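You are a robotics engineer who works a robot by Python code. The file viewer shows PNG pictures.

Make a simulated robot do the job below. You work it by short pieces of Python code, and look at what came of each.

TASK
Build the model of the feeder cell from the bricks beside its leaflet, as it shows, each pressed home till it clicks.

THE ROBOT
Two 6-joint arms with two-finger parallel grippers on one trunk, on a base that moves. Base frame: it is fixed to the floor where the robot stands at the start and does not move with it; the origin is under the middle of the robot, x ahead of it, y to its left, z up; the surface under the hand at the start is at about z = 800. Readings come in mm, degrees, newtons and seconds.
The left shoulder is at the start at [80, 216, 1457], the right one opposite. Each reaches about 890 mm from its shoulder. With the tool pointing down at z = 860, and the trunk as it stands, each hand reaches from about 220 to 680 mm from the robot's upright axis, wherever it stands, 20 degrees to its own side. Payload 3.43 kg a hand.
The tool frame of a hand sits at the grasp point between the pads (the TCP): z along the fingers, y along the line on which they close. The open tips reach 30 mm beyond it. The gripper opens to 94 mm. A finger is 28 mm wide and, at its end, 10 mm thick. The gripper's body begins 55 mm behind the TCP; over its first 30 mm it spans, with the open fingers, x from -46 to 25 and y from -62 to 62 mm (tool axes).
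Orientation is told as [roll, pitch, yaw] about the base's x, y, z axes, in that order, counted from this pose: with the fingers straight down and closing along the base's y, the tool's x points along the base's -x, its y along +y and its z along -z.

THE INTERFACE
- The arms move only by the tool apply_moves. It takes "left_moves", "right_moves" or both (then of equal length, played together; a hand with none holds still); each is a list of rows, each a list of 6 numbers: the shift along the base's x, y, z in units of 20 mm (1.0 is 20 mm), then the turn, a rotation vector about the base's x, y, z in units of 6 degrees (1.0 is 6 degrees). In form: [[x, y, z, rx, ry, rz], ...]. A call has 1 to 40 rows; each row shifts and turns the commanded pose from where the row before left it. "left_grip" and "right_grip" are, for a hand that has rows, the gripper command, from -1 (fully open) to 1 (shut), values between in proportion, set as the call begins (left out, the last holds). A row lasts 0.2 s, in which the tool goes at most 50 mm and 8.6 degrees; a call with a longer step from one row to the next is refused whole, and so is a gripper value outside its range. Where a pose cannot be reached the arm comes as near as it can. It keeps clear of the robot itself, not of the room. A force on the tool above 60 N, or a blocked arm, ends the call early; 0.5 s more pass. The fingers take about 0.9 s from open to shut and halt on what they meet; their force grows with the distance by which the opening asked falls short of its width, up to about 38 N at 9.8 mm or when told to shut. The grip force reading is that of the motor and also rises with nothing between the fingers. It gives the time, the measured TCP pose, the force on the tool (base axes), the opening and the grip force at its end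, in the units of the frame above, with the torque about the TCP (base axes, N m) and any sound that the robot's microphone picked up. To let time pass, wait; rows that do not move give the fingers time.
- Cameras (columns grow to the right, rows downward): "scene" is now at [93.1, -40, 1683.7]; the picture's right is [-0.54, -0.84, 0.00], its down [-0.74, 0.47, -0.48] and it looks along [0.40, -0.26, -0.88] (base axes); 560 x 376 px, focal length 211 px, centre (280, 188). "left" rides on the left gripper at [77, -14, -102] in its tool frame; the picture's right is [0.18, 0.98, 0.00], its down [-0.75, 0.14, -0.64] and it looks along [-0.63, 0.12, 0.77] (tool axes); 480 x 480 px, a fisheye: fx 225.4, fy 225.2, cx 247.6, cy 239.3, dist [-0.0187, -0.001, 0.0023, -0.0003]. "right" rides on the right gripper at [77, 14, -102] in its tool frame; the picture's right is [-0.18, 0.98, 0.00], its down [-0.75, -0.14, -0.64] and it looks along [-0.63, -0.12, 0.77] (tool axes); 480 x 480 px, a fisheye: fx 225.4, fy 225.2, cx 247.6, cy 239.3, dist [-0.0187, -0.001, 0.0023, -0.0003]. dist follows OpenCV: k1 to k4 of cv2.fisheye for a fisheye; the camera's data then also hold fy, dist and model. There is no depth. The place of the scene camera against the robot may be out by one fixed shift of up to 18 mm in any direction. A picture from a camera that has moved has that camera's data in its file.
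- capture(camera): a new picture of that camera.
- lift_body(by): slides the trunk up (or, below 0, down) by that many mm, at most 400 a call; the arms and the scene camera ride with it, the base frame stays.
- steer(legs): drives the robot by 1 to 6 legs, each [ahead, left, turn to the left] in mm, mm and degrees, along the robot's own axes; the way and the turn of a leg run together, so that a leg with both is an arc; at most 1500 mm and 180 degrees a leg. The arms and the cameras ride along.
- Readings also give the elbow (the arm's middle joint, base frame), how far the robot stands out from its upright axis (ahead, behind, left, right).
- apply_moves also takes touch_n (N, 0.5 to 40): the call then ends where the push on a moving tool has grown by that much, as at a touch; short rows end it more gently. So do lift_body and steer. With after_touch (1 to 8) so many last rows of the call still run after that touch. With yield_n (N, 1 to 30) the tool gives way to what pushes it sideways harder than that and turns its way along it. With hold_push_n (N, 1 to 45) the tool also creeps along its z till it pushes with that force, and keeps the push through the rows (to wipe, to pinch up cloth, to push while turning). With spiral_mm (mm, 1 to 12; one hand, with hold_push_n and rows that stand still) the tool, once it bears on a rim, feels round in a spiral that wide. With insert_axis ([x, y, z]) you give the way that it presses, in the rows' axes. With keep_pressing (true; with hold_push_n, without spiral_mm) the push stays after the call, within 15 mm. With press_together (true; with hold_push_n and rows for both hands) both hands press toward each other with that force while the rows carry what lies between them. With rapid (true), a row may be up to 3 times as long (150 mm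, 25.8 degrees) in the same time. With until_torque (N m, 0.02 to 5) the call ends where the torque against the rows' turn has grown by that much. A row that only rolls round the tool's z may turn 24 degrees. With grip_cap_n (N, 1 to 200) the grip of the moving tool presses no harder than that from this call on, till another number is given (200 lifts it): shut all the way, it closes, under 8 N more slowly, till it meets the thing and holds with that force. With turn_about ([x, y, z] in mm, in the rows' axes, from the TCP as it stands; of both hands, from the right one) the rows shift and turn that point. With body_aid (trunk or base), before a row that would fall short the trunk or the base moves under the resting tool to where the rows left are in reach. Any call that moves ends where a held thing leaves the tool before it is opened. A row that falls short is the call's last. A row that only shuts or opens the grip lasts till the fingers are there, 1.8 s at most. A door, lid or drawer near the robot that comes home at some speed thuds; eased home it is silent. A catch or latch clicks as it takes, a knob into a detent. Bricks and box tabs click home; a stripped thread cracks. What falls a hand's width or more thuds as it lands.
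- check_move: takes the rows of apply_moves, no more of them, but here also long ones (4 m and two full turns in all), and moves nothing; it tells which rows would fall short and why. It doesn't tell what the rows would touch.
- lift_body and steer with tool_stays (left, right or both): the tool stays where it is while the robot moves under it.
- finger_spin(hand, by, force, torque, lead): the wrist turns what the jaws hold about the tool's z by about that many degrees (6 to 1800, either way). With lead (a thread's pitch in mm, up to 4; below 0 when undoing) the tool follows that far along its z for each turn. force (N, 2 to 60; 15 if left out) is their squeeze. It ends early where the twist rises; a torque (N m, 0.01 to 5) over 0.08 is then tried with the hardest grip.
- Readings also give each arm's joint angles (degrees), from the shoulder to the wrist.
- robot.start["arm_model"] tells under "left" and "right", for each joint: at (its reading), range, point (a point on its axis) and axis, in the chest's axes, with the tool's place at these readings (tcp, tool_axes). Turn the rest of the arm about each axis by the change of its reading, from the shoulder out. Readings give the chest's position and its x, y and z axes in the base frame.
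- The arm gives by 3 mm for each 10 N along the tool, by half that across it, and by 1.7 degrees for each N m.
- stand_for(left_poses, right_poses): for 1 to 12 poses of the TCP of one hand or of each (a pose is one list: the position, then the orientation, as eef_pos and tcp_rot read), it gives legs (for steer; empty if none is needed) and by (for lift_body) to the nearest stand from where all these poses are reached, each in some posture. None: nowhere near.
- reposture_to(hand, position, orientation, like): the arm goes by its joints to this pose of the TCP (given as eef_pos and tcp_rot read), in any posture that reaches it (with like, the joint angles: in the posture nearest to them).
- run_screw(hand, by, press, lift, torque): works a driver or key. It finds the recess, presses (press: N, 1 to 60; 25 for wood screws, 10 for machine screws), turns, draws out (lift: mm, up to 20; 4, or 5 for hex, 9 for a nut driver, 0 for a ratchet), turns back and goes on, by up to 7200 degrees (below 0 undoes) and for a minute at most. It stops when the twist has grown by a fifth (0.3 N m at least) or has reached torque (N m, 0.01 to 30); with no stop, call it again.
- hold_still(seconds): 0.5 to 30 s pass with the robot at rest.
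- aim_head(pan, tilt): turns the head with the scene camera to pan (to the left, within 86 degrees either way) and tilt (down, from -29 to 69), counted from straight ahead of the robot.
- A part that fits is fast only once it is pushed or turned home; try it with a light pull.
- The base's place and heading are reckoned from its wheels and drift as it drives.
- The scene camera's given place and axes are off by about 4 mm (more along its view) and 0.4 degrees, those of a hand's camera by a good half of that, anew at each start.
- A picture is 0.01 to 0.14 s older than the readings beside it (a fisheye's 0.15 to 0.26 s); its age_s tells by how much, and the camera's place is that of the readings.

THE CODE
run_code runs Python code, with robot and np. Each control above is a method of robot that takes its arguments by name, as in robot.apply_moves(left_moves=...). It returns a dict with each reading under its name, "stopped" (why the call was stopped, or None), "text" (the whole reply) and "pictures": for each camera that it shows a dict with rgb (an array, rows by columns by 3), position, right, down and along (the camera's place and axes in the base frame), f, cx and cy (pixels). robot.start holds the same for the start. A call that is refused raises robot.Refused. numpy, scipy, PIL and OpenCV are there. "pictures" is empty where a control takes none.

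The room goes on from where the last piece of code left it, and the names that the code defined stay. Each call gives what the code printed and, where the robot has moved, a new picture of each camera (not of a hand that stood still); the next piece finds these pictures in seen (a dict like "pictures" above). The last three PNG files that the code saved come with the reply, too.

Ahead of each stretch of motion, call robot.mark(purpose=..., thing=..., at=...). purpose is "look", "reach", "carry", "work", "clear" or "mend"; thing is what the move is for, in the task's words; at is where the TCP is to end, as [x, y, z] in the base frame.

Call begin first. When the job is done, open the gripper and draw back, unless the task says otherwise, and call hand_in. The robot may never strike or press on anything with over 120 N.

Request:
begin()

```text
The code runs in /workdir/runs/start0.
time: 0.0
left_eef_pos: [526.5, -7.9, 1012.4]
left_tcp_rot: [0.1, 0.0, -0.1]
left_force: [0.0, -0.5, -0.4]
left_moment: [-0.02, -0.01, 0.02]
left_gripper_width: 93.9
left_grasp_force: 0.1
left_joint angles: [-26.6, 25.2, 0.0, 84.6, 0.0, -109.8, 26.6]
left_elbow: [246.3, 132.9, 1145.7]
right_eef_pos: [366.1, -552.0, 1010.8]
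right_tcp_rot: [0.0, 0.0, 0.1]
right_force: [0.3, -0.4, 0.1]
right_moment: [0.02, -0.01, -0.04]
right_gripper_width: 94.1
right_grasp_force: 0.0
right_joint angles: [49.6, 16.3, 0.0, 98.2, 0.0, -114.4, -49.6]
right_elbow: [168.9, -322.4, 1120.1]
trunk travel left (down, up): [-788.0, 52.0]
robot x, y, heading: [-1.1, -0.8, -0.0]
stands out: [577.0, 333.0, 309.0, 614.0]
chest position: [0.4, -0.0, 1457.4]
chest axes: [[1.0, 0.0, -0.0002], [0.0, 1.0, 0.0001], [0.0002, -0.0001, 1.0]]
head pan, tilt: [-32.4, 61.3]
at 0 s; pictures: scene, right, left
```

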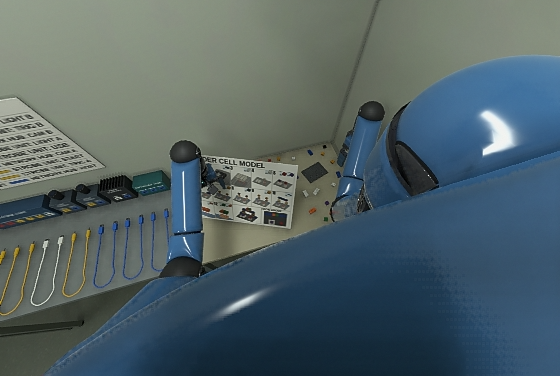

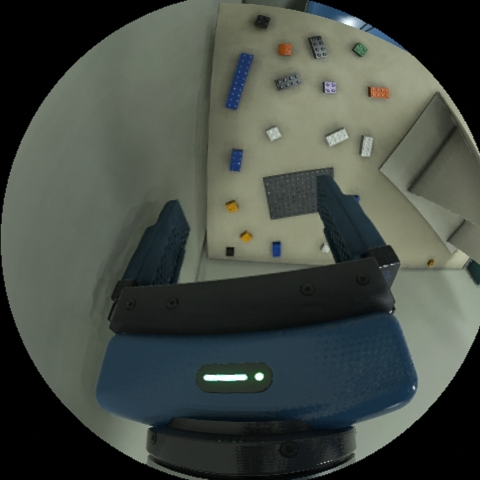

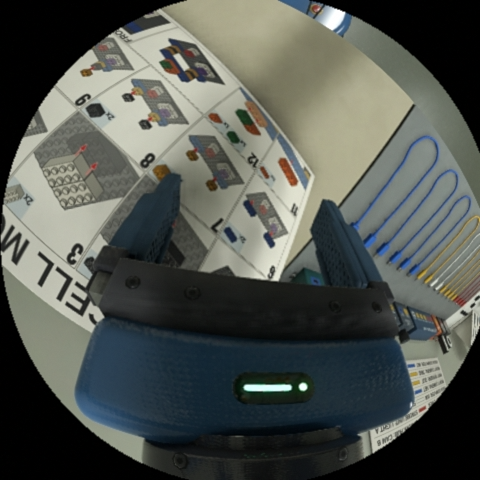

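```python
import numpy as np, cv2, json
from PIL import Image
print(robot.start.keys())
for k,v in robot.start.items():
    if k not in ('pictures','text'): print(k, v)
for c,p in robot.start['pictures'].items():
    print(c,{k:(v if k!='rgb' else v.shape) for k,v in p.items()})
p=robot.start['pictures']['scene']['rgb']
Image.fromarray(p[120:260,170:380]).resize((210*6,140*6),Image.LANCZOS).save('a.png')
Image.fromarray(robot.start['pictures']['right']['rgb']).resize((1200,1200),Image.LANCZOS).save('b.png')
Image.fromarray(robot.start['pictures']['left']['rgb']).rotate(180).resize((1200,1200),Image.LANCZOS).save('c.png')
```

```text
dict_keys(['stopped', 'text', 'time', 'left_eef_pos', 'left_tcp_rot', 'left_force', 'left_moment', 'left_gripper_width', 'left_grasp_force', 'left_joint angles', 'left_elbow', 'right_eef_pos', 'right_tcp_rot', 'right_force', 'right_moment', 'right_gripper_width', 'right_grasp_force', 'right_joint angles', 'right_elbow', 'trunk travel left (down, up)', 'robot x, y, heading', 'stands out', 'chest position', 'chest axes', 'head pan, tilt', 'pictures', 'arm_model'])
stopped None
time 0.0
left_eef_pos [526.5, -7.9, 1012.4]
left_tcp_rot [0.1, 0.0, -0.1]
left_force [0.0, -0.5, -0.4]
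left_moment [-0.02, -0.01, 0.02]
left_gripper_width 93.9
left_grasp_force 0.1
left_joint angles [-26.6, 25.2, 0.0, 84.6, 0.0, -109.8, 26.6]
left_elbow [246.3, 132.9, 1145.7]
right_eef_pos [366.1, -552.0, 1010.8]
right_tcp_rot [0.0, 0.0, 0.1]
right_force [0.3, -0.4, 0.1]
right_moment [0.02, -0.01, -0.04]
right_gripper_width 94.1
right_grasp_force 0.0
right_joint angles [49.6, 16.3, 0.0, 98.2, 0.0, -114.4, -49.6]
right_elbow [168.9, -322.4, 1120.1]
trunk travel left (down, up) [-788.0, 52.0]
robot x, y, heading [-1.1, -0.8, -0.0]
stands out [577.0, 333.0, 309.0, 614.0]
chest position [0.4, -0.0, 1457.4]
chest axes [[1.0, 0.0, -0.0002], [0.0, 1.0, 0.0001], [0.0002, -0.0001, 1.0]]
head pan, tilt [-32.4, 61.3]
arm_model {'left': {'at': [-26.64, 25.18, 0.0, 84.58, 0.0, -109.76, 26.64], 'range': [[-107.0, 107.0], [-66.0, 124.0], [0.0, 0.0], [2.0, 147.0], [-164.0, 164.0], [-115.0, 115.0], [-172.0, 172.0]], 'point': [[79.7, 215.8, 102.1], [79.7, 215.8, 0.2], [121.1, 195.1, -98.2], [247.5, 131.6, -312.0], [344.2, 83.1, -312.5], [525.8, -8.0, -239.4], [525.8, -8.0, -309.4]], 'axis': [[-0.0002, 0.0001, 1.0], [-0.4484, -0.8938, 0.0], [0.0, 0.0, 0.0], [-0.4484, -0.8938, 0.0], [-0.8411, 0.422, -0.3383], [-0.4484, -0.8938, 0.0], [-0.0002, 0.0001, 1.0]], 'slides': [False, False, False, False, False, False, False], 'tcp': [525.8, -8.0, -444.4], 'tool_axes': [[-1.0, 0.0, -0.0002], [0.0, 1.0, -0.0001], [0.0002, -0.0001, -1.0]]}, 'right': {'at': [49.64, 16.3, 0.0, 98.16, 0.0, -114.45, -49.65], 'range': [[-107.0, 107.0], [-66.0, 124.0], [0.0, 0.0], [2.0, 147.0], [-164.0, 164.0], [-115.0, 115.0], [-172.0, 172.0]], 'point': [[79.7, -215.4, 102.1], [79.7, -215.5, 0.3], [99.5, -238.7, -104.1], [168.6, -320.1, -337.2], [238.4, -402.2, -328.8], [365.7, -552.0, -239.4], [365.7, -552.0, -309.4]], 'axis':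 [[0.0002, -0.0001, -1.0], [-0.762, -0.6475, -0.0001], [0.0, 0.0, 0.0], [-0.762, -0.6475, -0.0001], [0.5894, -0.6936, 0.4141], [-0.7621, -0.6475, 0.0], [0.0002, -0.0002, -1.0]], 'slides': [False, False, False, False, False, False, False], 'tcp': [365.8, -552.1, -444.4], 'tool_axes': [[-1.0, 0.0, -0.0002], [0.0, 1.0, -0.0002], [0.0002, -0.0002, -1.0]]}}
scene {'position': array([  93.1,  -40. , 1683.7]), 'right': array([-0.5358, -0.8443,  0.    ]), 'down': array([-0.741 ,  0.4702, -0.4794]), 'along': array([ 0.4048, -0.2569, -0.8776]), 'f': 211.0, 'cx': 280.0, 'cy': 188.0, 'age_s': 0.042, 'rgb': (376, 560, 3)}
right {'position': array([ 288.7, -537. , 1113.3]), 'right': array([1.845e-01, 9.828e-01, 2.000e-04]), 'down': array([ 0.7528, -0.1414,  0.6429]), 'along': array([ 0.6318, -0.1186, -0.766 ]), 'f': 225.4, 'cx': 247.6, 'cy': 239.3, 'fy': 225.2, 'dist': array([-0.0187, -0.001 ,  0.0023, -0.0003]), 'model': 'fisheye', 'age_s': 0.165, 'rgb': (480, 480, 3)}
left {'position': array([ 449.8,  -23.5, 1112.4]), 'right': array([-1.827e-01,  9.832e-01, -6.000e-04]), 'down': array([0.7537, 0.1405, 0.6419]), 'along': array([ 0.6313,  0.1168, -0.7667]), 'f': 225.4, 'cx': 247.6, 'cy': 239.3, 'fy': 225.2, 'dist': array([-0.0187, -0.001 ,  0.0023, -0.0003]), 'model': 'fisheye', 'age_s': 0.225, 'rgb': (480, 480, 3)}
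at 0 s; pictures: a.png, b.png, c.png
```

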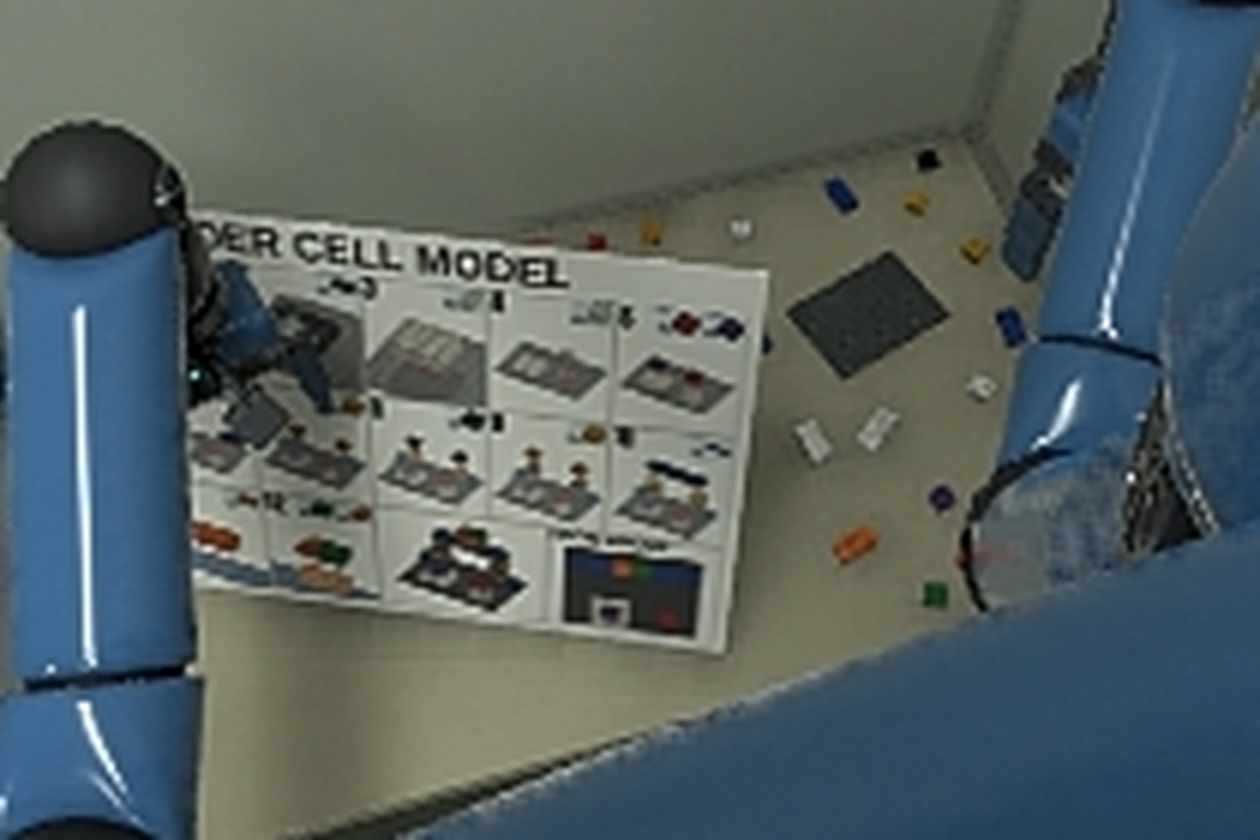

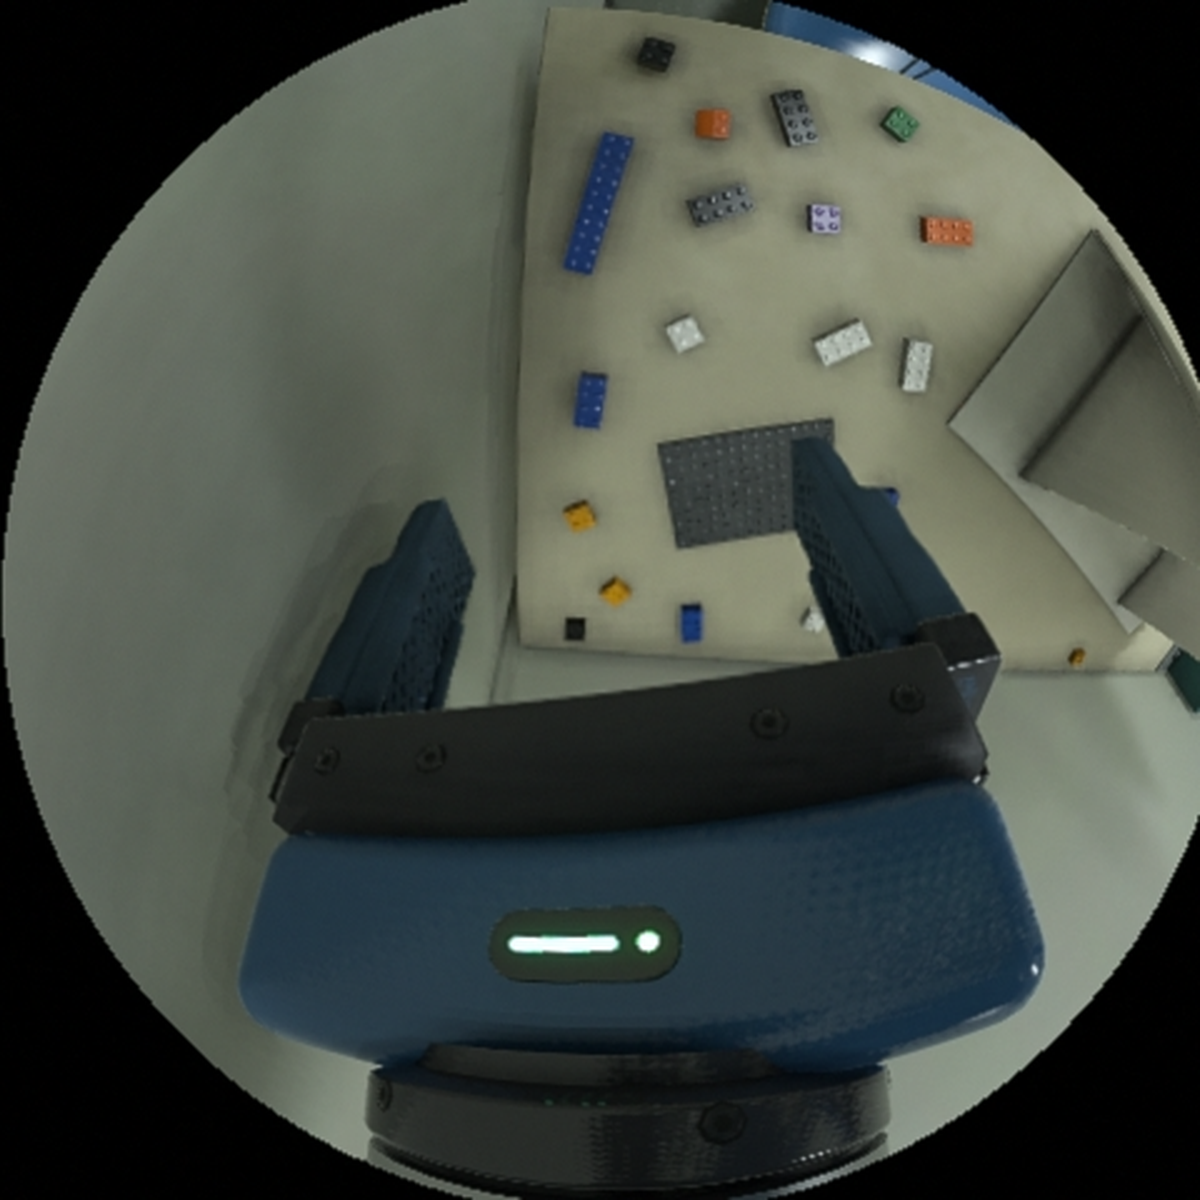

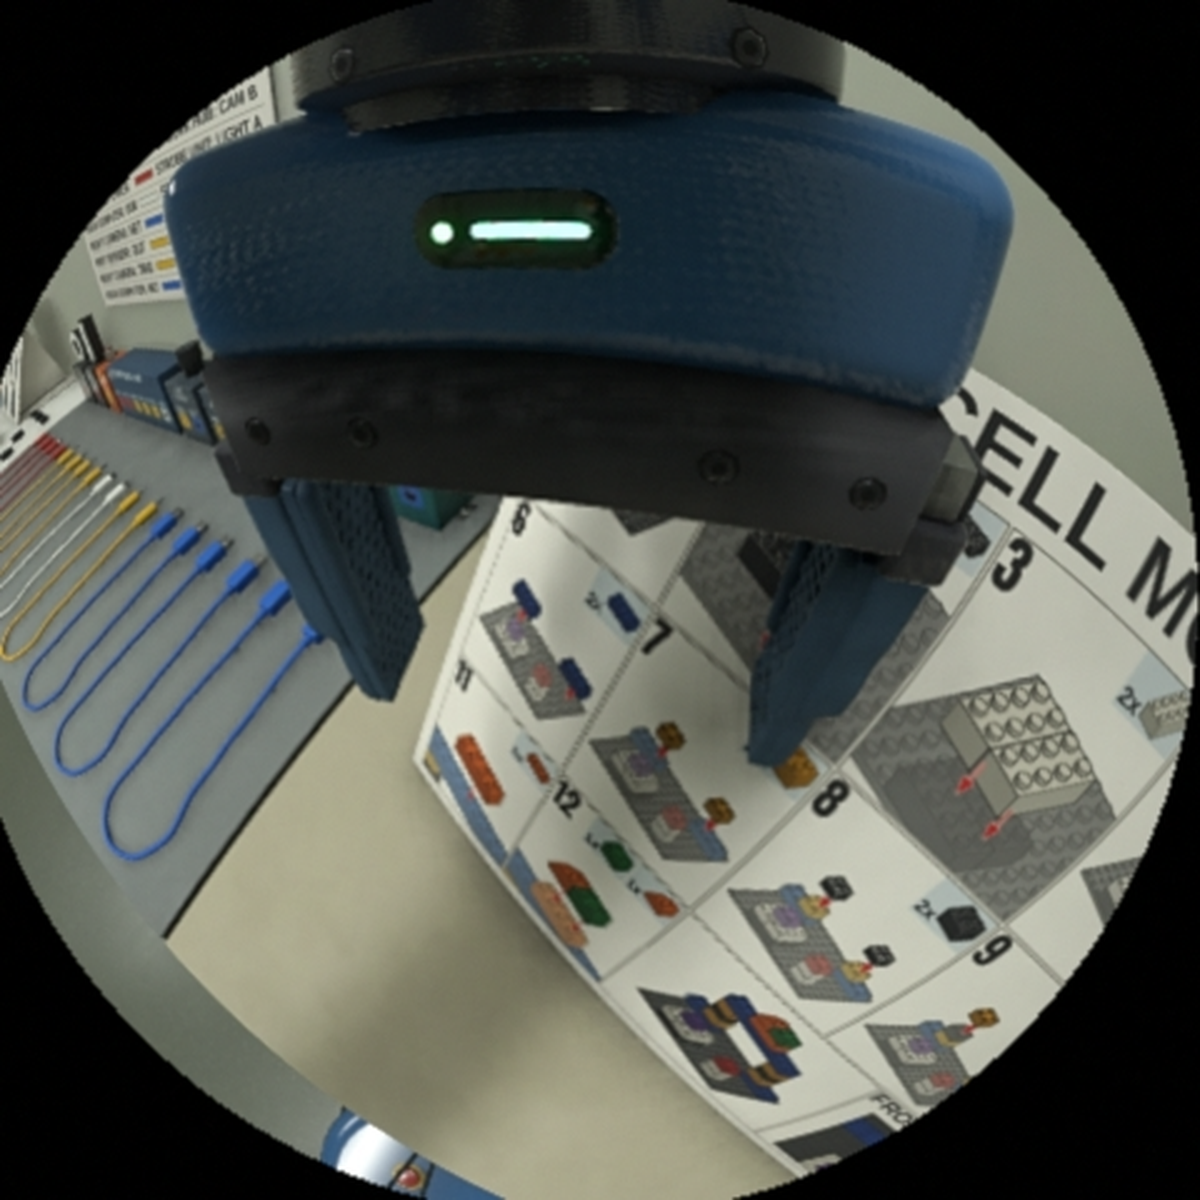

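```python
src = r'''
import numpy as np, cv2
from PIL import Image, ImageDraw
from scipy.spatial.transform import Rotation as Rot
def camR(p):
    R=np.array([p['right'],p['down'],p['along']],float)
    u,s,vt=np.linalg.svd(R); return u@vt
def proj(p,X):
    X=np.asarray(X,float); c=(X-np.asarray(p['position']))@camR(p).T
    if p.get('model')=='fisheye':
        r=np.hypot(c[...,0],c[...,1]); th=np.arctan2(r,c[...,2]); k=p['dist']
        td=th*(1+k[0]*th**2+k[1]*th**4+k[2]*th**6+k[3]*th**8)
        s=td/np.maximum(r,1e-9)
        return np.stack([p['f']*c[...,0]*s+p['cx'],p['fy']*c[...,1]*s+p['cy']],-1)
    return np.stack([p['f']*c[...,0]/c[...,2]+p['cx'],p['f']*c[...,1]/c[...,2]+p['cy']],-1)
def ray(p,uv):
    uv=np.asarray(uv,float)
    if p.get('model')=='fisheye':
        x=(uv[...,0]-p['cx'])/p['f']; y=(uv[...,1]-p['cy'])/p['fy']; td=np.hypot(x,y); k=p['dist']; th=td.copy()
        for _ in range(12):
            th=td/(1+k[0]*th**2+k[1]*th**4+k[2]*th**6+k[3]*th**8)
        s=np.sin(th)/np.maximum(td,1e-9)
        d=np.stack([x*s,y*s,np.cos(th)],-1)
    else:
        d=np.stack([(uv[...,0]-p['cx'])/p['f'],(uv[...,1]-p['cy'])/p['f'],np.ones(uv.shape[:-1])],-1)
        d=d/np.linalg.norm(d,axis=-1,keepdims=True)
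    return d@camR(p)
def onz(p,uv,z):
    d=ray(p,uv); o=np.asarray(p['position'],float)
    t=(z-o[2])/d[...,2]; return o+d*t[...,None]
def tri(obs):
    A=np.zeros((3,3)); b=np.zeros(3)
    for p,uv in obs:
        d=ray(p,uv); M=np.eye(3)-np.outer(d,d); A+=M; b+=M@np.asarray(p['position'],float)
    X=np.linalg.solve(A,b)
    return X,[float(np.linalg.norm(proj(p,X)-uv)) for p,uv in obs]
def planeview(p,O,ex,ey,w,h,s,interp=cv2.INTER_CUBIC):
    # O: top-left corner, ex: to the right, ey: downward, w,h mm, s px/mm
    u,v=np.meshgrid(np.arange(int(w*s))/s,np.arange(int(h*s))/s)
    X=np.asarray(O,float)+u[...,None]*np.asarray(ex,float)+v[...,None]*np.asarray(ey,float)
    m=proj(p,X).astype(np.float32)
    return cv2.remap(p['rgb'],m[...,0],m[...,1],interp)
def topview(p,x0,x1,y0,y1,z,s,grid=None):
    # up = +x, left = +y
    im=planeview(p,[x1,y1,z],[0,-1,0],[-1,0,0],y1-y0,x1-x0,s)
    if grid:
        I=Image.fromarray(im); d=ImageDraw.Draw(I)
        for x in np.arange(np.ceil(x0/grid)*grid,x1,grid):
            r=(x1-x)*s; d.line([(0,r),(12,r)],fill=(255,0,0)); d.text((14,r-5),'%d'%x,fill=(255,0,0))
            for y in np.arange(np.ceil(y0/grid)*grid,y1,grid):
                c=(y1-y)*s; d.line([(c-3,r),(c+3,r)],fill=(255,0,0)); d.line([(c,r-3),(c,r+3)],fill=(255,0,0))
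        for y in np.arange(np.ceil(y0/grid)*grid,y1,grid):
            c=(y1-y)*s; d.line([(c,0),(c,12)],fill=(255,0,0)); d.text((c-10,14),'%d'%y,fill=(255,0,0))
        im=np.array(I)
    return im
def save(im,n): Image.fromarray(im).save(n)
R0=np.diag([-1.,1.,-1.])
def toolR(rpy): return Rot.from_euler('xyz',rpy,degrees=True).as_matrix()@R0
def toRPY(R): return Rot.from_matrix(R@R0.T).as_euler('xyz',degrees=True)
'''
open('h.py','w').write(src); exec(src)
S0=robot.start['pictures']
save(topview(S0['right'],150,750,-650,-50,800,2,50),'a.png')
save(topview(S0['scene'],150,750,-650,150,800,1.5,50),'b.png')
# leaflet corners
sc=S0['scene']
def s2(u,v): return np.array([170+(u+.5)/6-.5,120+(v+.5)/6-.5])
print('BR',onz(sc,s2(724,654),803))
def l2(u,v): return np.array([479-((u+.5)/2.5-.5),479-((v+.5)/2.5-.5)])
print('BL',onz(S0['left'],l2(414,762),803))
def r2(u,v): return np.array([(u+.5)/2.5-.5,(v+.5)/2.5-.5])
print('TR',tri([(sc,s2(769,271)),(S0['right'],r2(948,424))]))
print('BR',tri([(sc,s2(724,654)),(S0['right'],r2(1096,231))]))
for n,a,b in [('orange',(855,545),(946,230)),('green',(935,595),(900,122)),('blk',(929,158),(576,628)),('yel',(974,249),(580,515)),('plate c',(847,380),(833,420)),('plate c2',(948,313),(659,443)),('plate c3',(889,250),(678,548))]:
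    print(n,tri([(sc,s2(*a)),(S0['right'],r2(*b))]))
```

```text
BR [ 307.63090491 -228.40046715  803.        ]
BL [560.08897375  98.72448585 803.        ]
TR (array([ 449.54034869, -390.59291097,  902.99879505]), [12.442525622904883, 42.91124766941375])
BR (array([ 299.94039767, -227.68001959,  810.08562594]), [1.4046406443366388, 3.5128532968359036])
orange (array([ 315.34475635, -355.43523462,  812.8327236 ]), [1.6235373608057029, 4.86928413927542])
green (array([ 252.56449044, -380.6897055 ,  817.27865581]), [1.636898247077619, 4.999159500650363])
blk (array([ 582.9748109 , -630.58518582,  796.92125796]), [1.7877175308010562, 4.75312172217297])
yel (array([ 479.66034918, -599.99099227,  804.18457741]), [1.7469673071755354, 5.408772763033235])
plate c (array([ 432.95185261, -432.88486196,  810.33097208]), [1.4899917190636365, 4.633217143576751])
plate c2 (array([ 437.53804612, -540.24479542,  808.59057161]), [1.999830249654086, 6.502736524646114])
plate c3 (array([ 520.09537726, -540.78700401,  799.7864016 ]), [1.675174581557952, 4.923551431913137])
at 0 s; pictures: a.png, b.png
```

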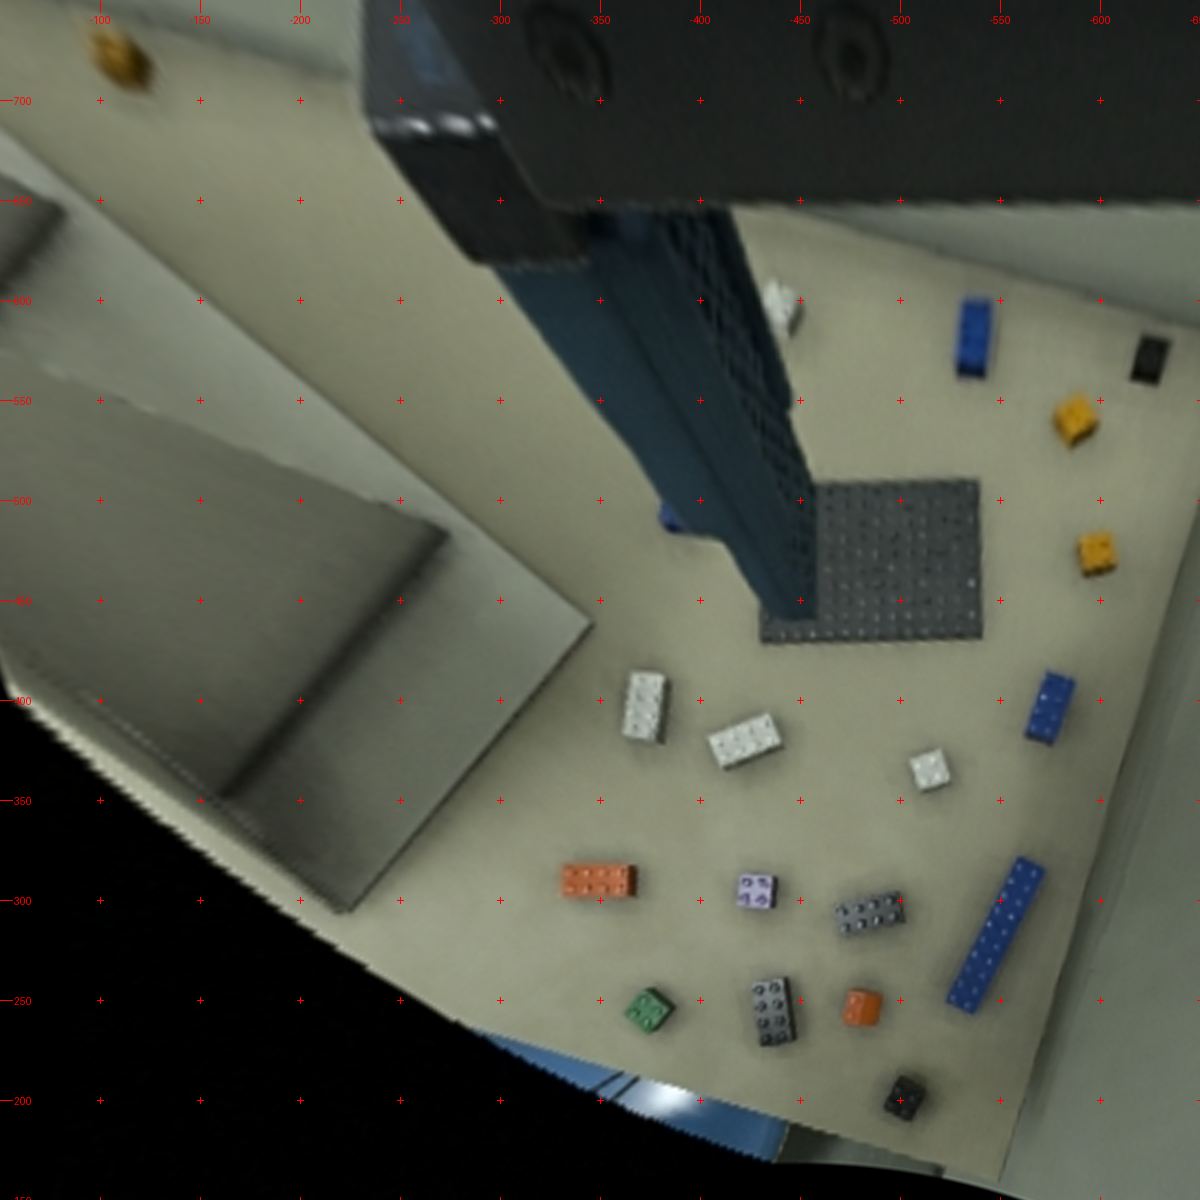

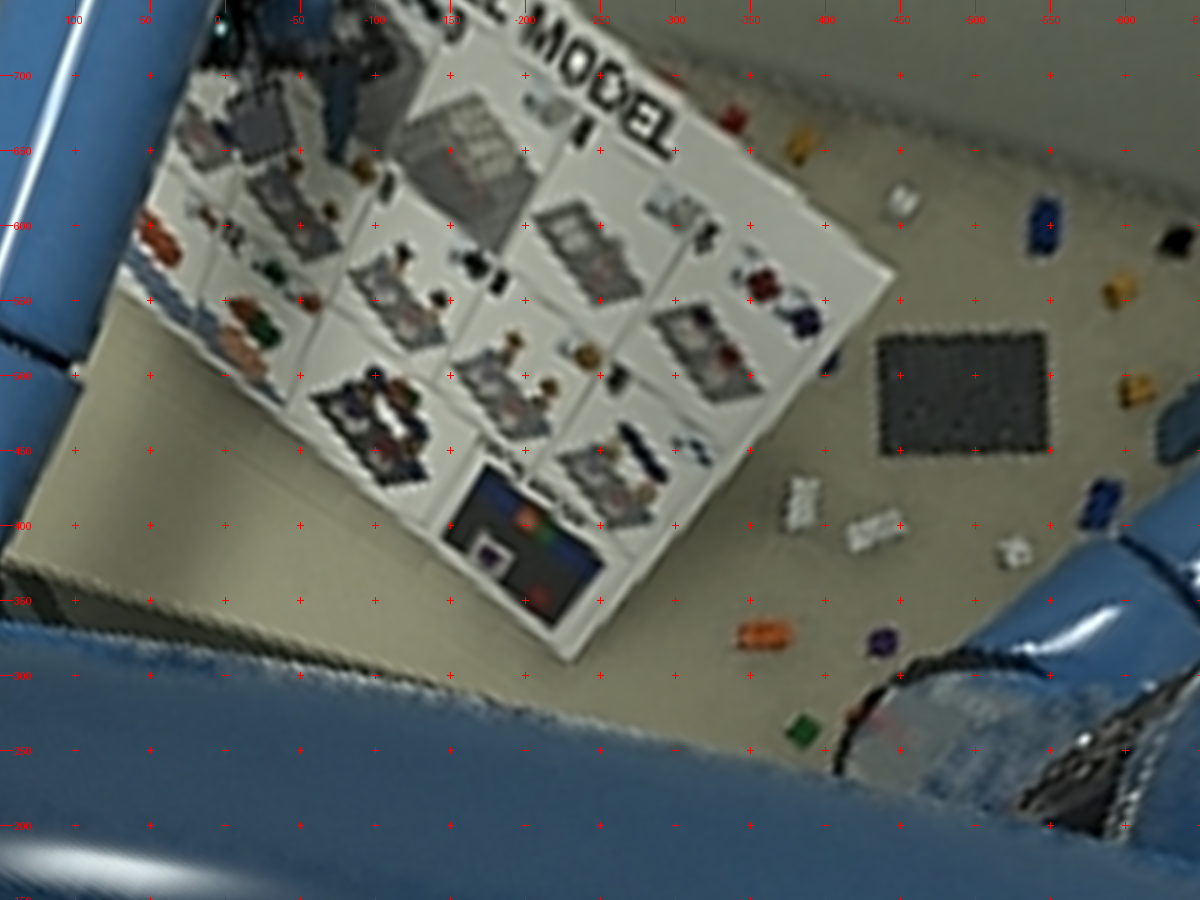

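```python
L0=S0['left']
pts=[('BL3/8 cross',(488,402),(1003,925)),('3 topleft',(363,277),(1012,530)),('7/8/2/3',(366,393),(841,772)),('12 BR',(382,606),(603,980)),('11/12 b',(268,594),(505,867)),('final/above b',(545,630),(790,1160))]
for n,a,b in pts: print(n,tri([(sc,s2(*a)),(L0,l2(*b))]))
# try plane by tilt
BL=np.array([560,99,803.]);BR=np.array([300,-228,803.])
ex=(BR-BL)/np.linalg.norm(BR-BL); back=np.array([-ex[1],ex[0],0])
print(ex,back)
d=ray(sc,s2(769,271)); o=sc['position']-np.array([8,-10,0])
for z in range(850,1050,20):
    X=o+d*(z-o[2])/d[2]; print(z,(X-BR)@ex,(X-BR)@back,np.linalg.norm(X-BR))
```

```text
BL3/8 cross (array([ 476.76735813, -151.65293161,  971.80782678]), [2.590698319698518, 13.432008861890164])
3 topleft (array([ 569.15694094, -125.67914991, 1031.7566316 ]), [1.130349545070682, 5.69779727472058])
7/8/2/3 (array([524.08217679, -90.53115083, 974.0724276 ]), [2.1939556620081286, 11.623470330629347])
12 BR (array([456.26187069, -35.49411525, 838.34728864]), [0.4989625958581895, 1.7827803750324134])
11/12 b (array([501.77352937,  23.36727934, 848.29815644]), [0.5926850233257484, 2.0067609256745693])
final/above b (array([ 372.74088879, -124.71722847,  862.72655573]), [0.512340278281942, 1.9703353549639808])
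[-0.62235696 -0.78273356  0.        ] [ 0.78273356 -0.62235696  0.        ]
850 1.5490225243126774 296.65965721099525 300.36369901725146
870 1.0024048728730441 282.5515661560153 290.3883474810005
890 0.4557872214335566 268.4434751010354 282.18984224509467
910 -0.09083043000607671 254.33538404605548 275.92661312026706
930 -0.6374480814456656 240.2272929910756 271.73251303051063
950 -1.1840657328852544 226.1192019360957 269.704088763735
970 -1.7306833843248877 212.0111108811158 269.8901747044926
990 -2.2773010357644767 197.9030198261359 272.2862305668641
1010 -2.823918687204039 183.7949287711559 276.83487923082635
1030 -3.370536338643628 169.686837716176 283.43250238694566
at 0 s; pictures: none, as the robot has not moved
```

```python
def leafframe(BL,BR,tilt):
    ex=(BR-BL)/np.linalg.norm(BR-BL); back=np.array([-ex[1],ex[0],0]); t=np.radians(tilt)
    up=back*np.cos(t)+np.array([0,0,np.sin(t)]); n=np.cross(ex,up)
    return ex,up,n
lex,lup,ln=leafframe(BL,BR,60)
print(lex,lup,ln)
O=BL+lup*320-lex*20
save(planeview(L0,O,lex,-lup,460,340,3),'a.png')
save(planeview(sc,O,lex,-lup,460,340,3),'b.png')
```

```text
[-0.62235696 -0.78273356  0.        ] [ 0.39136678 -0.31117848  0.8660254 ] [-0.67786714  0.53897693  0.5       ]
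at 0 s; pictures: a.png, b.png
```

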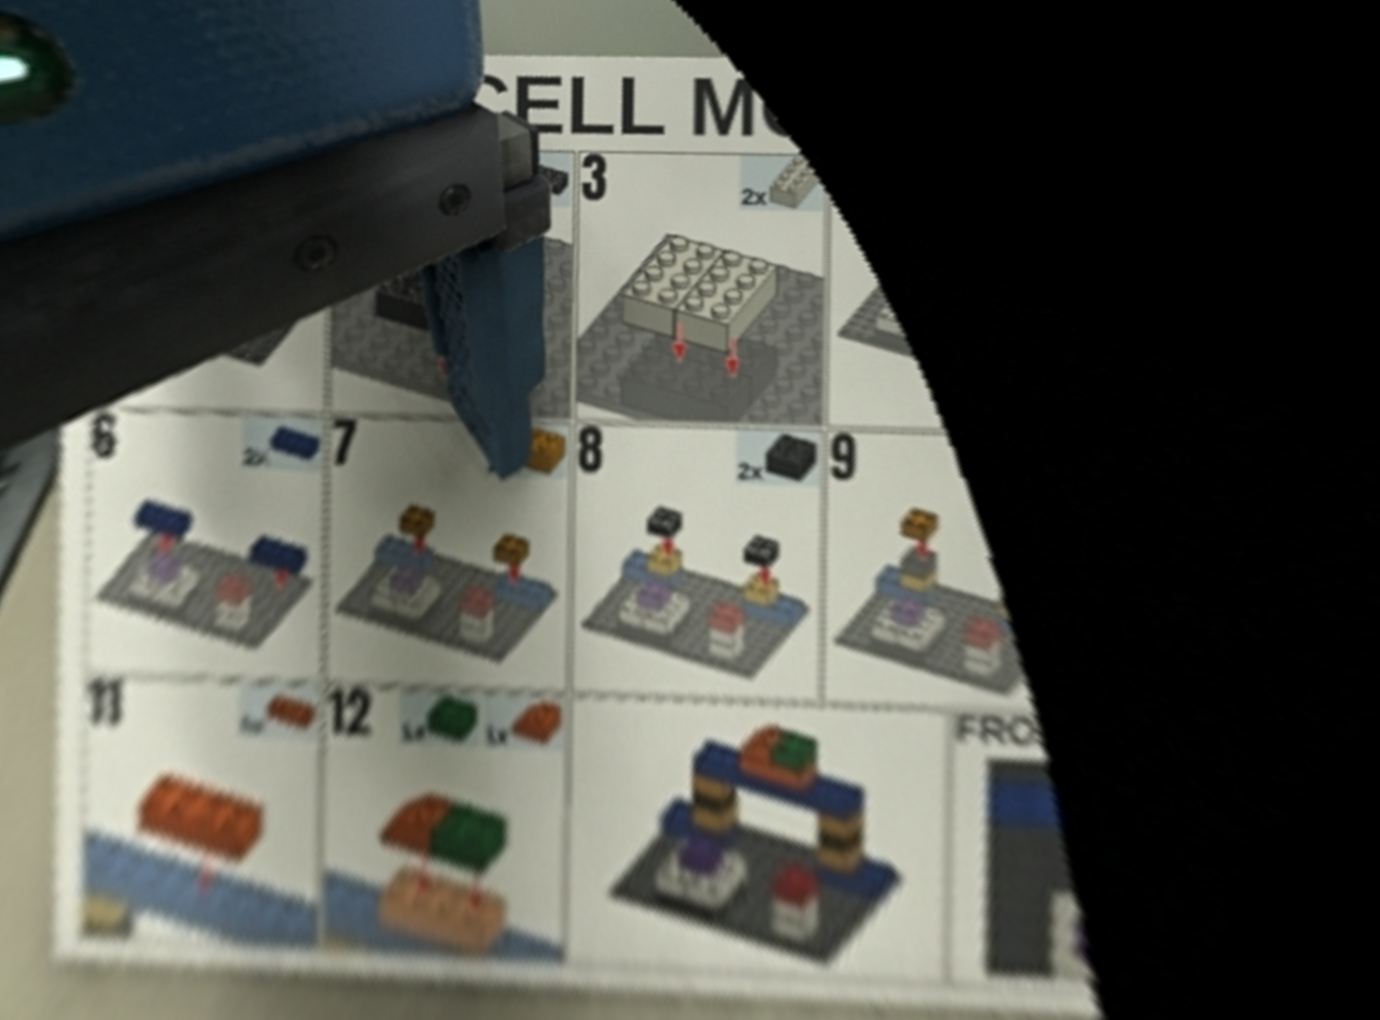

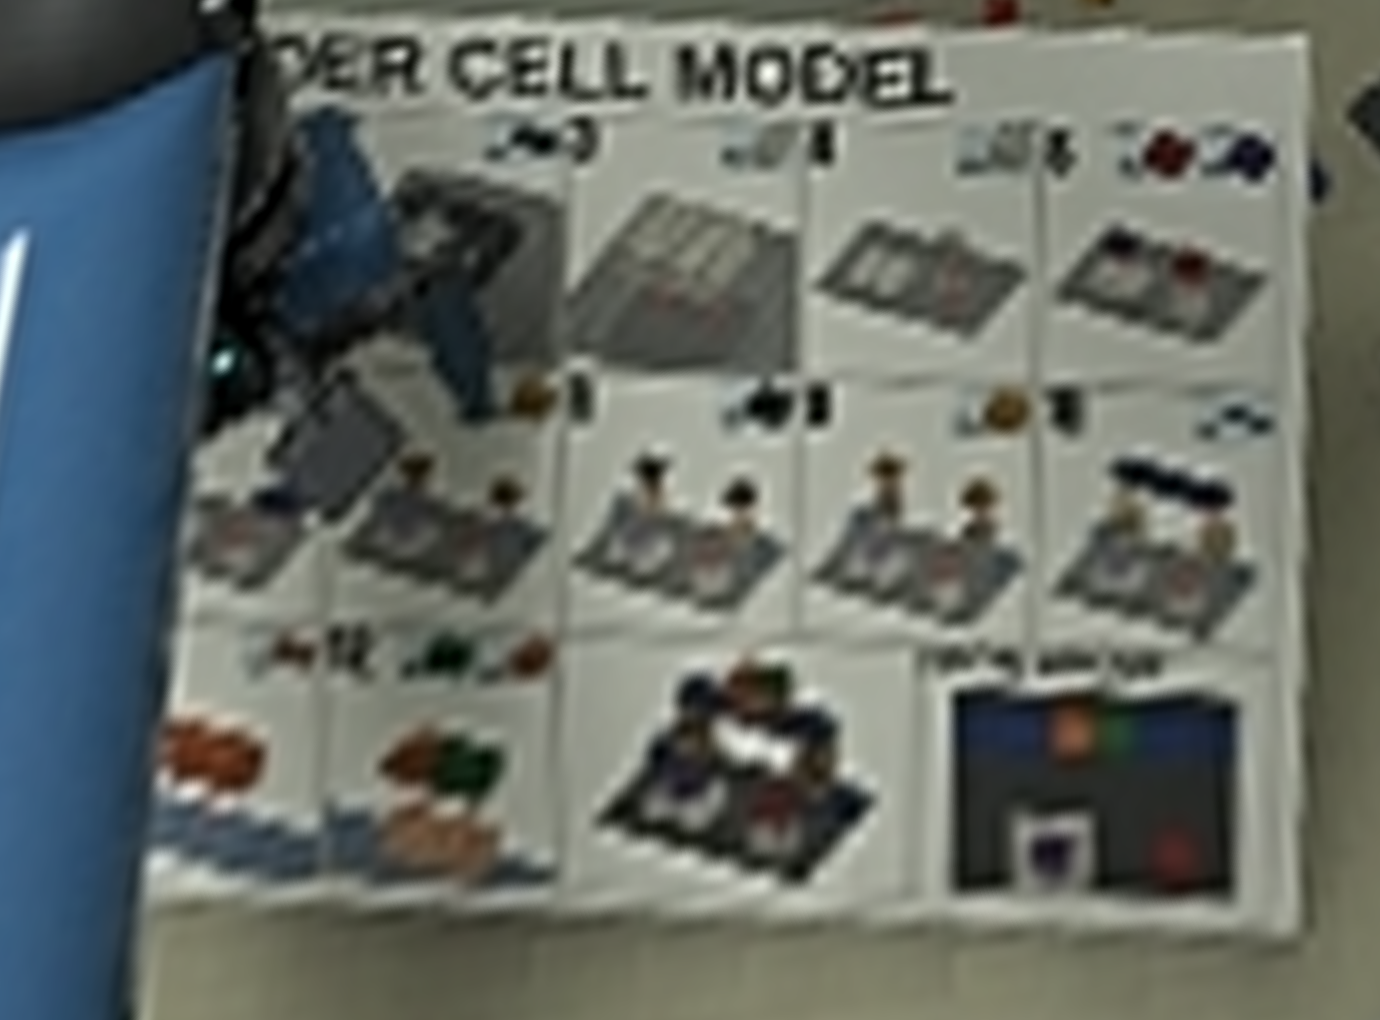

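```python
src2 = r'''
from scipy.spatial.transform import Slerp
from scipy.ndimage import gaussian_filter1d
class St: pass
if 'ST' not in globals():
    ST=St(); ST.last=robot.start; ST.log=[]
def pose(h,r=None):
    r=r or ST.last
    return np.array(r[h+'_eef_pos'],float),toolR(r[h+'_tcp_rot'])
def mkrows(p0,Ra,wps,step=36.,astep=7.5,blend=12.,nmin=2,ease=True):
    # wps: list of (pos,R); corners are rounded, speed eased in and out
    P=[np.array(p0,float)]+[np.array(w[0],float) for w in wps]; Rs=[Ra]+[w[1] for w in wps]
    L=[0.]
    for i in range(1,len(P)):
        a=np.degrees(Rot.from_matrix(Rs[i]@Rs[i-1].T).magnitude())
        L.append(L[-1]+max(np.linalg.norm(P[i]-P[i-1]),a*step/astep,1e-3))
    L=np.array(L); N=max(int(L[-1]*2),20); s=np.linspace(0,L[-1],N+1)
    X=np.stack([np.interp(s,L,[p[k] for p in P]) for k in range(3)],1)
    Q=Slerp(L,Rot.from_matrix(np.array(Rs)))(np.clip(s,0,L[-1]))
    if len(wps)>1 and blend>0:
        sg=blend/(s[1]-s[0]); m=min(int(4*sg)+1,N)
        Xp=np.vstack([2*X[0]-X[m:0:-1],X,2*X[-1]-X[-2:-m-2:-1]])
        X=gaussian_filter1d(Xp,sg,axis=0)[m:m+N+1]; X[0]=P[0]; X[-1]=P[-1]
    n=max(int(np.ceil(L[-1]/step))+(2 if ease and L[-1]>step*0.7 else 0),nmin)
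    w=np.ones(n)
    if ease and n>=4: w[0]=.35; w[1]=.75; w[-1]=.3; w[-2]=min(w[-2],.7)
    if ease and n==3: w[:]=[.7,1,.5]
    t=np.concatenate([[0],np.cumsum(w)])/w.sum()*L[-1]
    Xs=np.stack([np.interp(t,s,X[:,k]) for k in range(3)],1)
    Qs=Slerp(s,Q)(np.clip(t,0,s[-1]))
    rows=[]
    for i in range(n):
        rv=(Qs[i+1]*Qs[i].inv()).as_rotvec(degrees=True)
        rows.append([float(v) for v in list((Xs[i+1]-Xs[i])/20)+list(rv/6)])
    return rows
def brief(r,h):
    print('t=%.1f'%r['time'],h,np.round(r[h+'_eef_pos'],1),np.round(r[h+'_tcp_rot'],1),'F',r[h+'_force'],'M',r[h+'_moment'],'w',r[h+'_gripper_width'],'gf',r[h+'_grasp_force'],'stop',r['stopped'])
    ex=[l for l in r['text'].split('\n') if not any(l.startswith(k) for k in ('time','left_','right_','trunk travel','robot x','stands out','chest','head pan'))]
    if ex: print('   ',' | '.join(ex))
def act(h,rows,grip=None,quiet=False,**kw):
    a={h+'_moves':rows}
    if grip is not None: a[h+'_grip']=float(grip)
    r=robot.apply_moves(**a,**kw); ST.last=r
    if not quiet: brief(r,h)
    return r
def go(h,wps,grip=None,step=36.,astep=7.5,blend=12.,tail=0,check=False,nmin=2,**kw):
    p0,Ra=pose(h); rows=mkrows(p0,Ra,wps,step,astep,blend,nmin)+[[0.]*6]*tail
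    if check: return robot.check_move(**{h+'_moves':rows})
    assert len(rows)<=40,len(rows)
    return act(h,rows,grip,**kw)
def cap(c):
    r=robot.capture(camera=c); return r['pictures'][c]
def avgcap(c,n=6):
    ps=[cap(c) for _ in range(n)]; p=dict(ps[-1]); p['rgb']=np.clip(np.mean([q['rgb'].astype(float) for q in ps],0)+.5,0,255).astype(np.uint8); return p
'''
open('h2.py','w').write(src2); exec(src2)
def leafpose(u,v,d):
    R=np.stack([-lup,-lex,-ln],1)
    cam=BL+u*lex+v*lup+d*ln
    return cam-R@np.array([77,-14,-102.]),R
W=[leafpose(115,175,185),leafpose(310,175,170),leafpose(320,65,170),leafpose(130,75,170)]
for w in W: print(np.round(w[0]),toRPY(w[1]))
r=go('left',[W[0]],check=True); print(r['text'])
p0,Ra=pose('left'); rows=mkrows(p0,Ra,W); print(len(rows)); print(robot.check_move(left_moves=rows)['text'])
```

```text
[ 540.  -14. 1063.] [  0.        -60.        -38.4884569]
[ 428. -174. 1055.] [  0.        -60.        -38.4884569]
[ 379. -148.  960.] [  0.        -60.        -38.4884569]
[501.  -2. 969.] [  0.        -60.        -38.4884569]
every row is in reach
26
every row is in reach
at 0 s; pictures: scene
```

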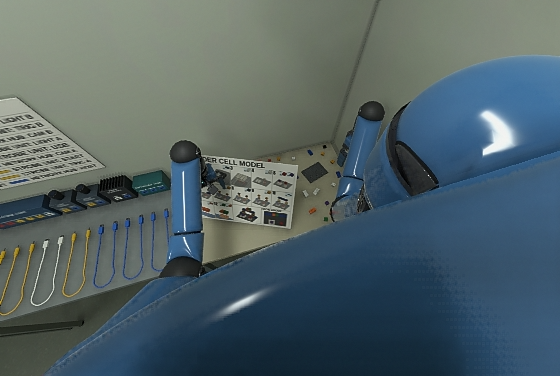

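```python
p0,Ra=pose('left')
Rm=Slerp([0,1],Rot.from_matrix([Ra,W[0][1]]))(0.3).as_matrix()
wp=[(p0+0.3*(W[0][0]-p0)+ln*18,Rm),W[0]]
robot.mark(purpose='look',thing='leaflet',at=list(W[0][0]))
r=go('left',wp,tail=1)
V={}
V['l1']=avgcap('left',6)
save(planeview(V['l1'],O,lex,-lup,460,340,3),'a.png')
```

```text
t=3.0 left [ 539.6  -13.5 1061.8] [ -0.1 -59.8 -38.4] F [-0.6, 0.0, -0.4] M [0.04, -0.04, 0.0] w 93.9 gf 0.1 stop None
    left joints allow a turn about the tool's z of: [150.0, -190.0]
at 3 s; pictures: scene, left, a.png
```

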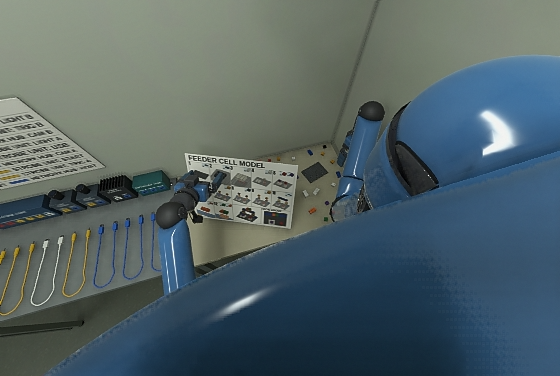

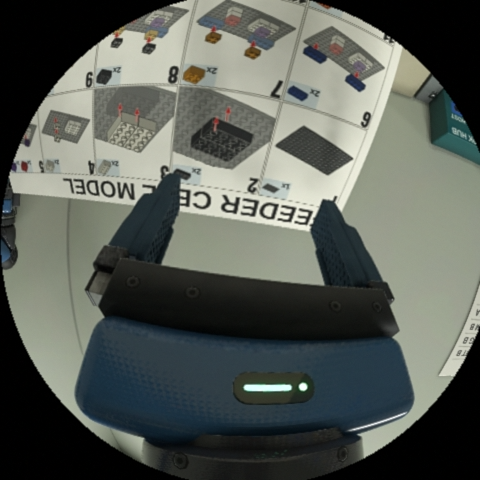

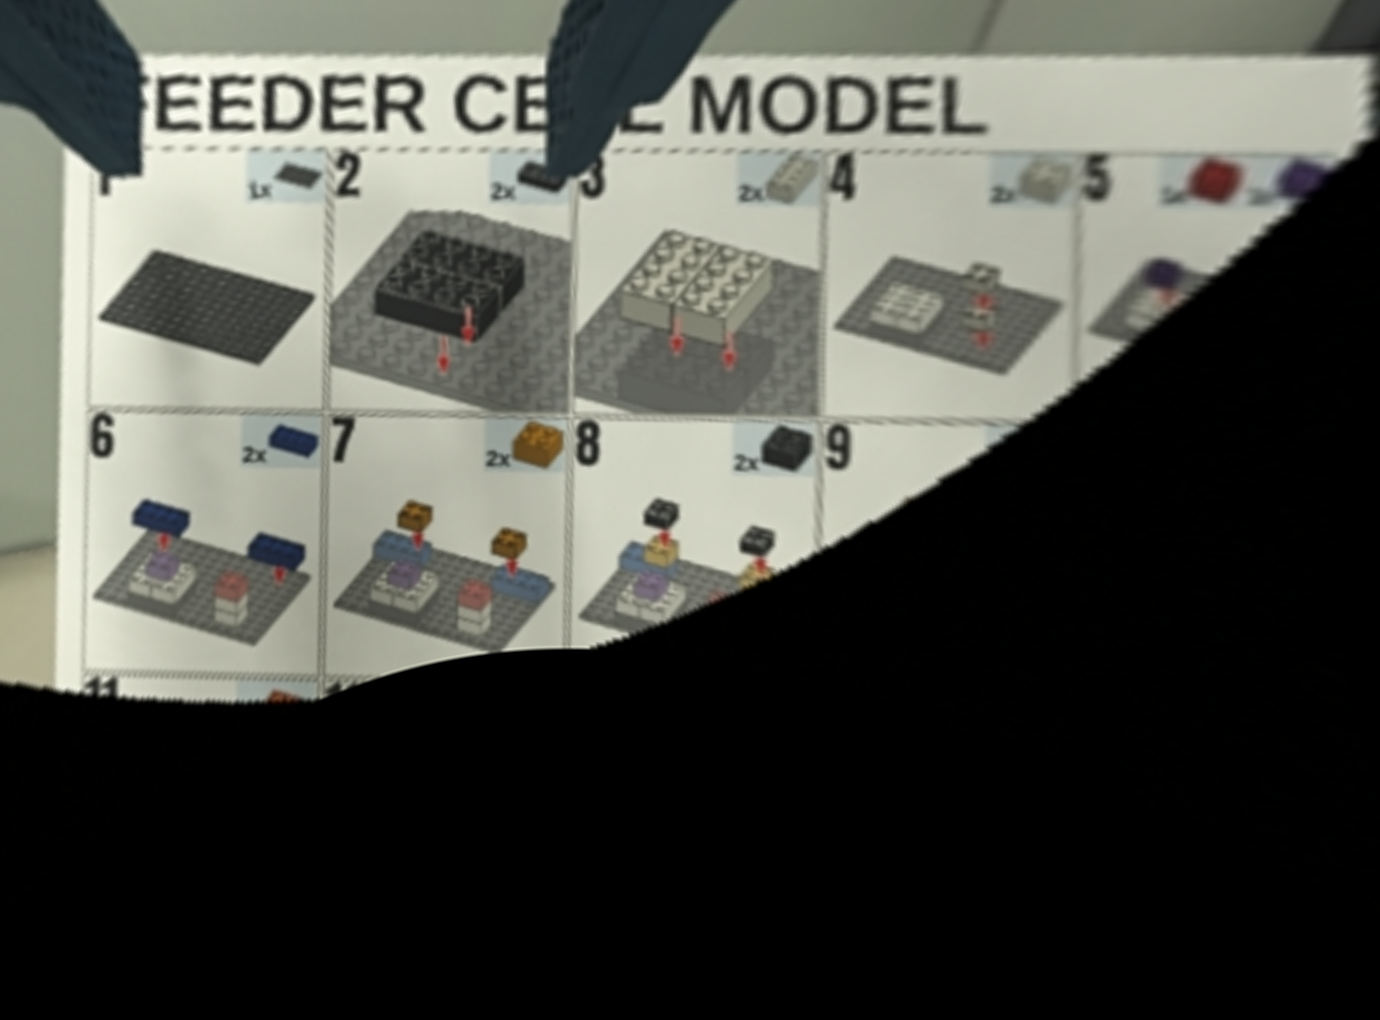

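```python
w=leafpose(335,165,156)
robot.mark(purpose='look',thing='leaflet',at=list(w[0]))
r=go('left',[w],tail=1)
V['l2']=avgcap('left',6)
def lview(p,u0,v1,w,h,s): return planeview(p,BL+lex*u0+lup*v1,lex,-lup,w,h,s,cv2.INTER_LANCZOS4)
save(lview(V['l2'],240,280,200,190,7),'a.png')
save(lview(V['l1'],0,280,180,190,7),'b.png')
```

```text
t=5.1 left [ 417.4 -198.4 1040.7] [ -0.2 -60.3 -38.5] F [-0.1, 0.0, -0.2] M [0.02, -0.01, -0.04] w 93.9 gf 0.1 stop None
    left joints allow a turn about the tool's z of: [190.0, -140.0]
at 5 s; pictures: scene, left, a.png, b.png
```

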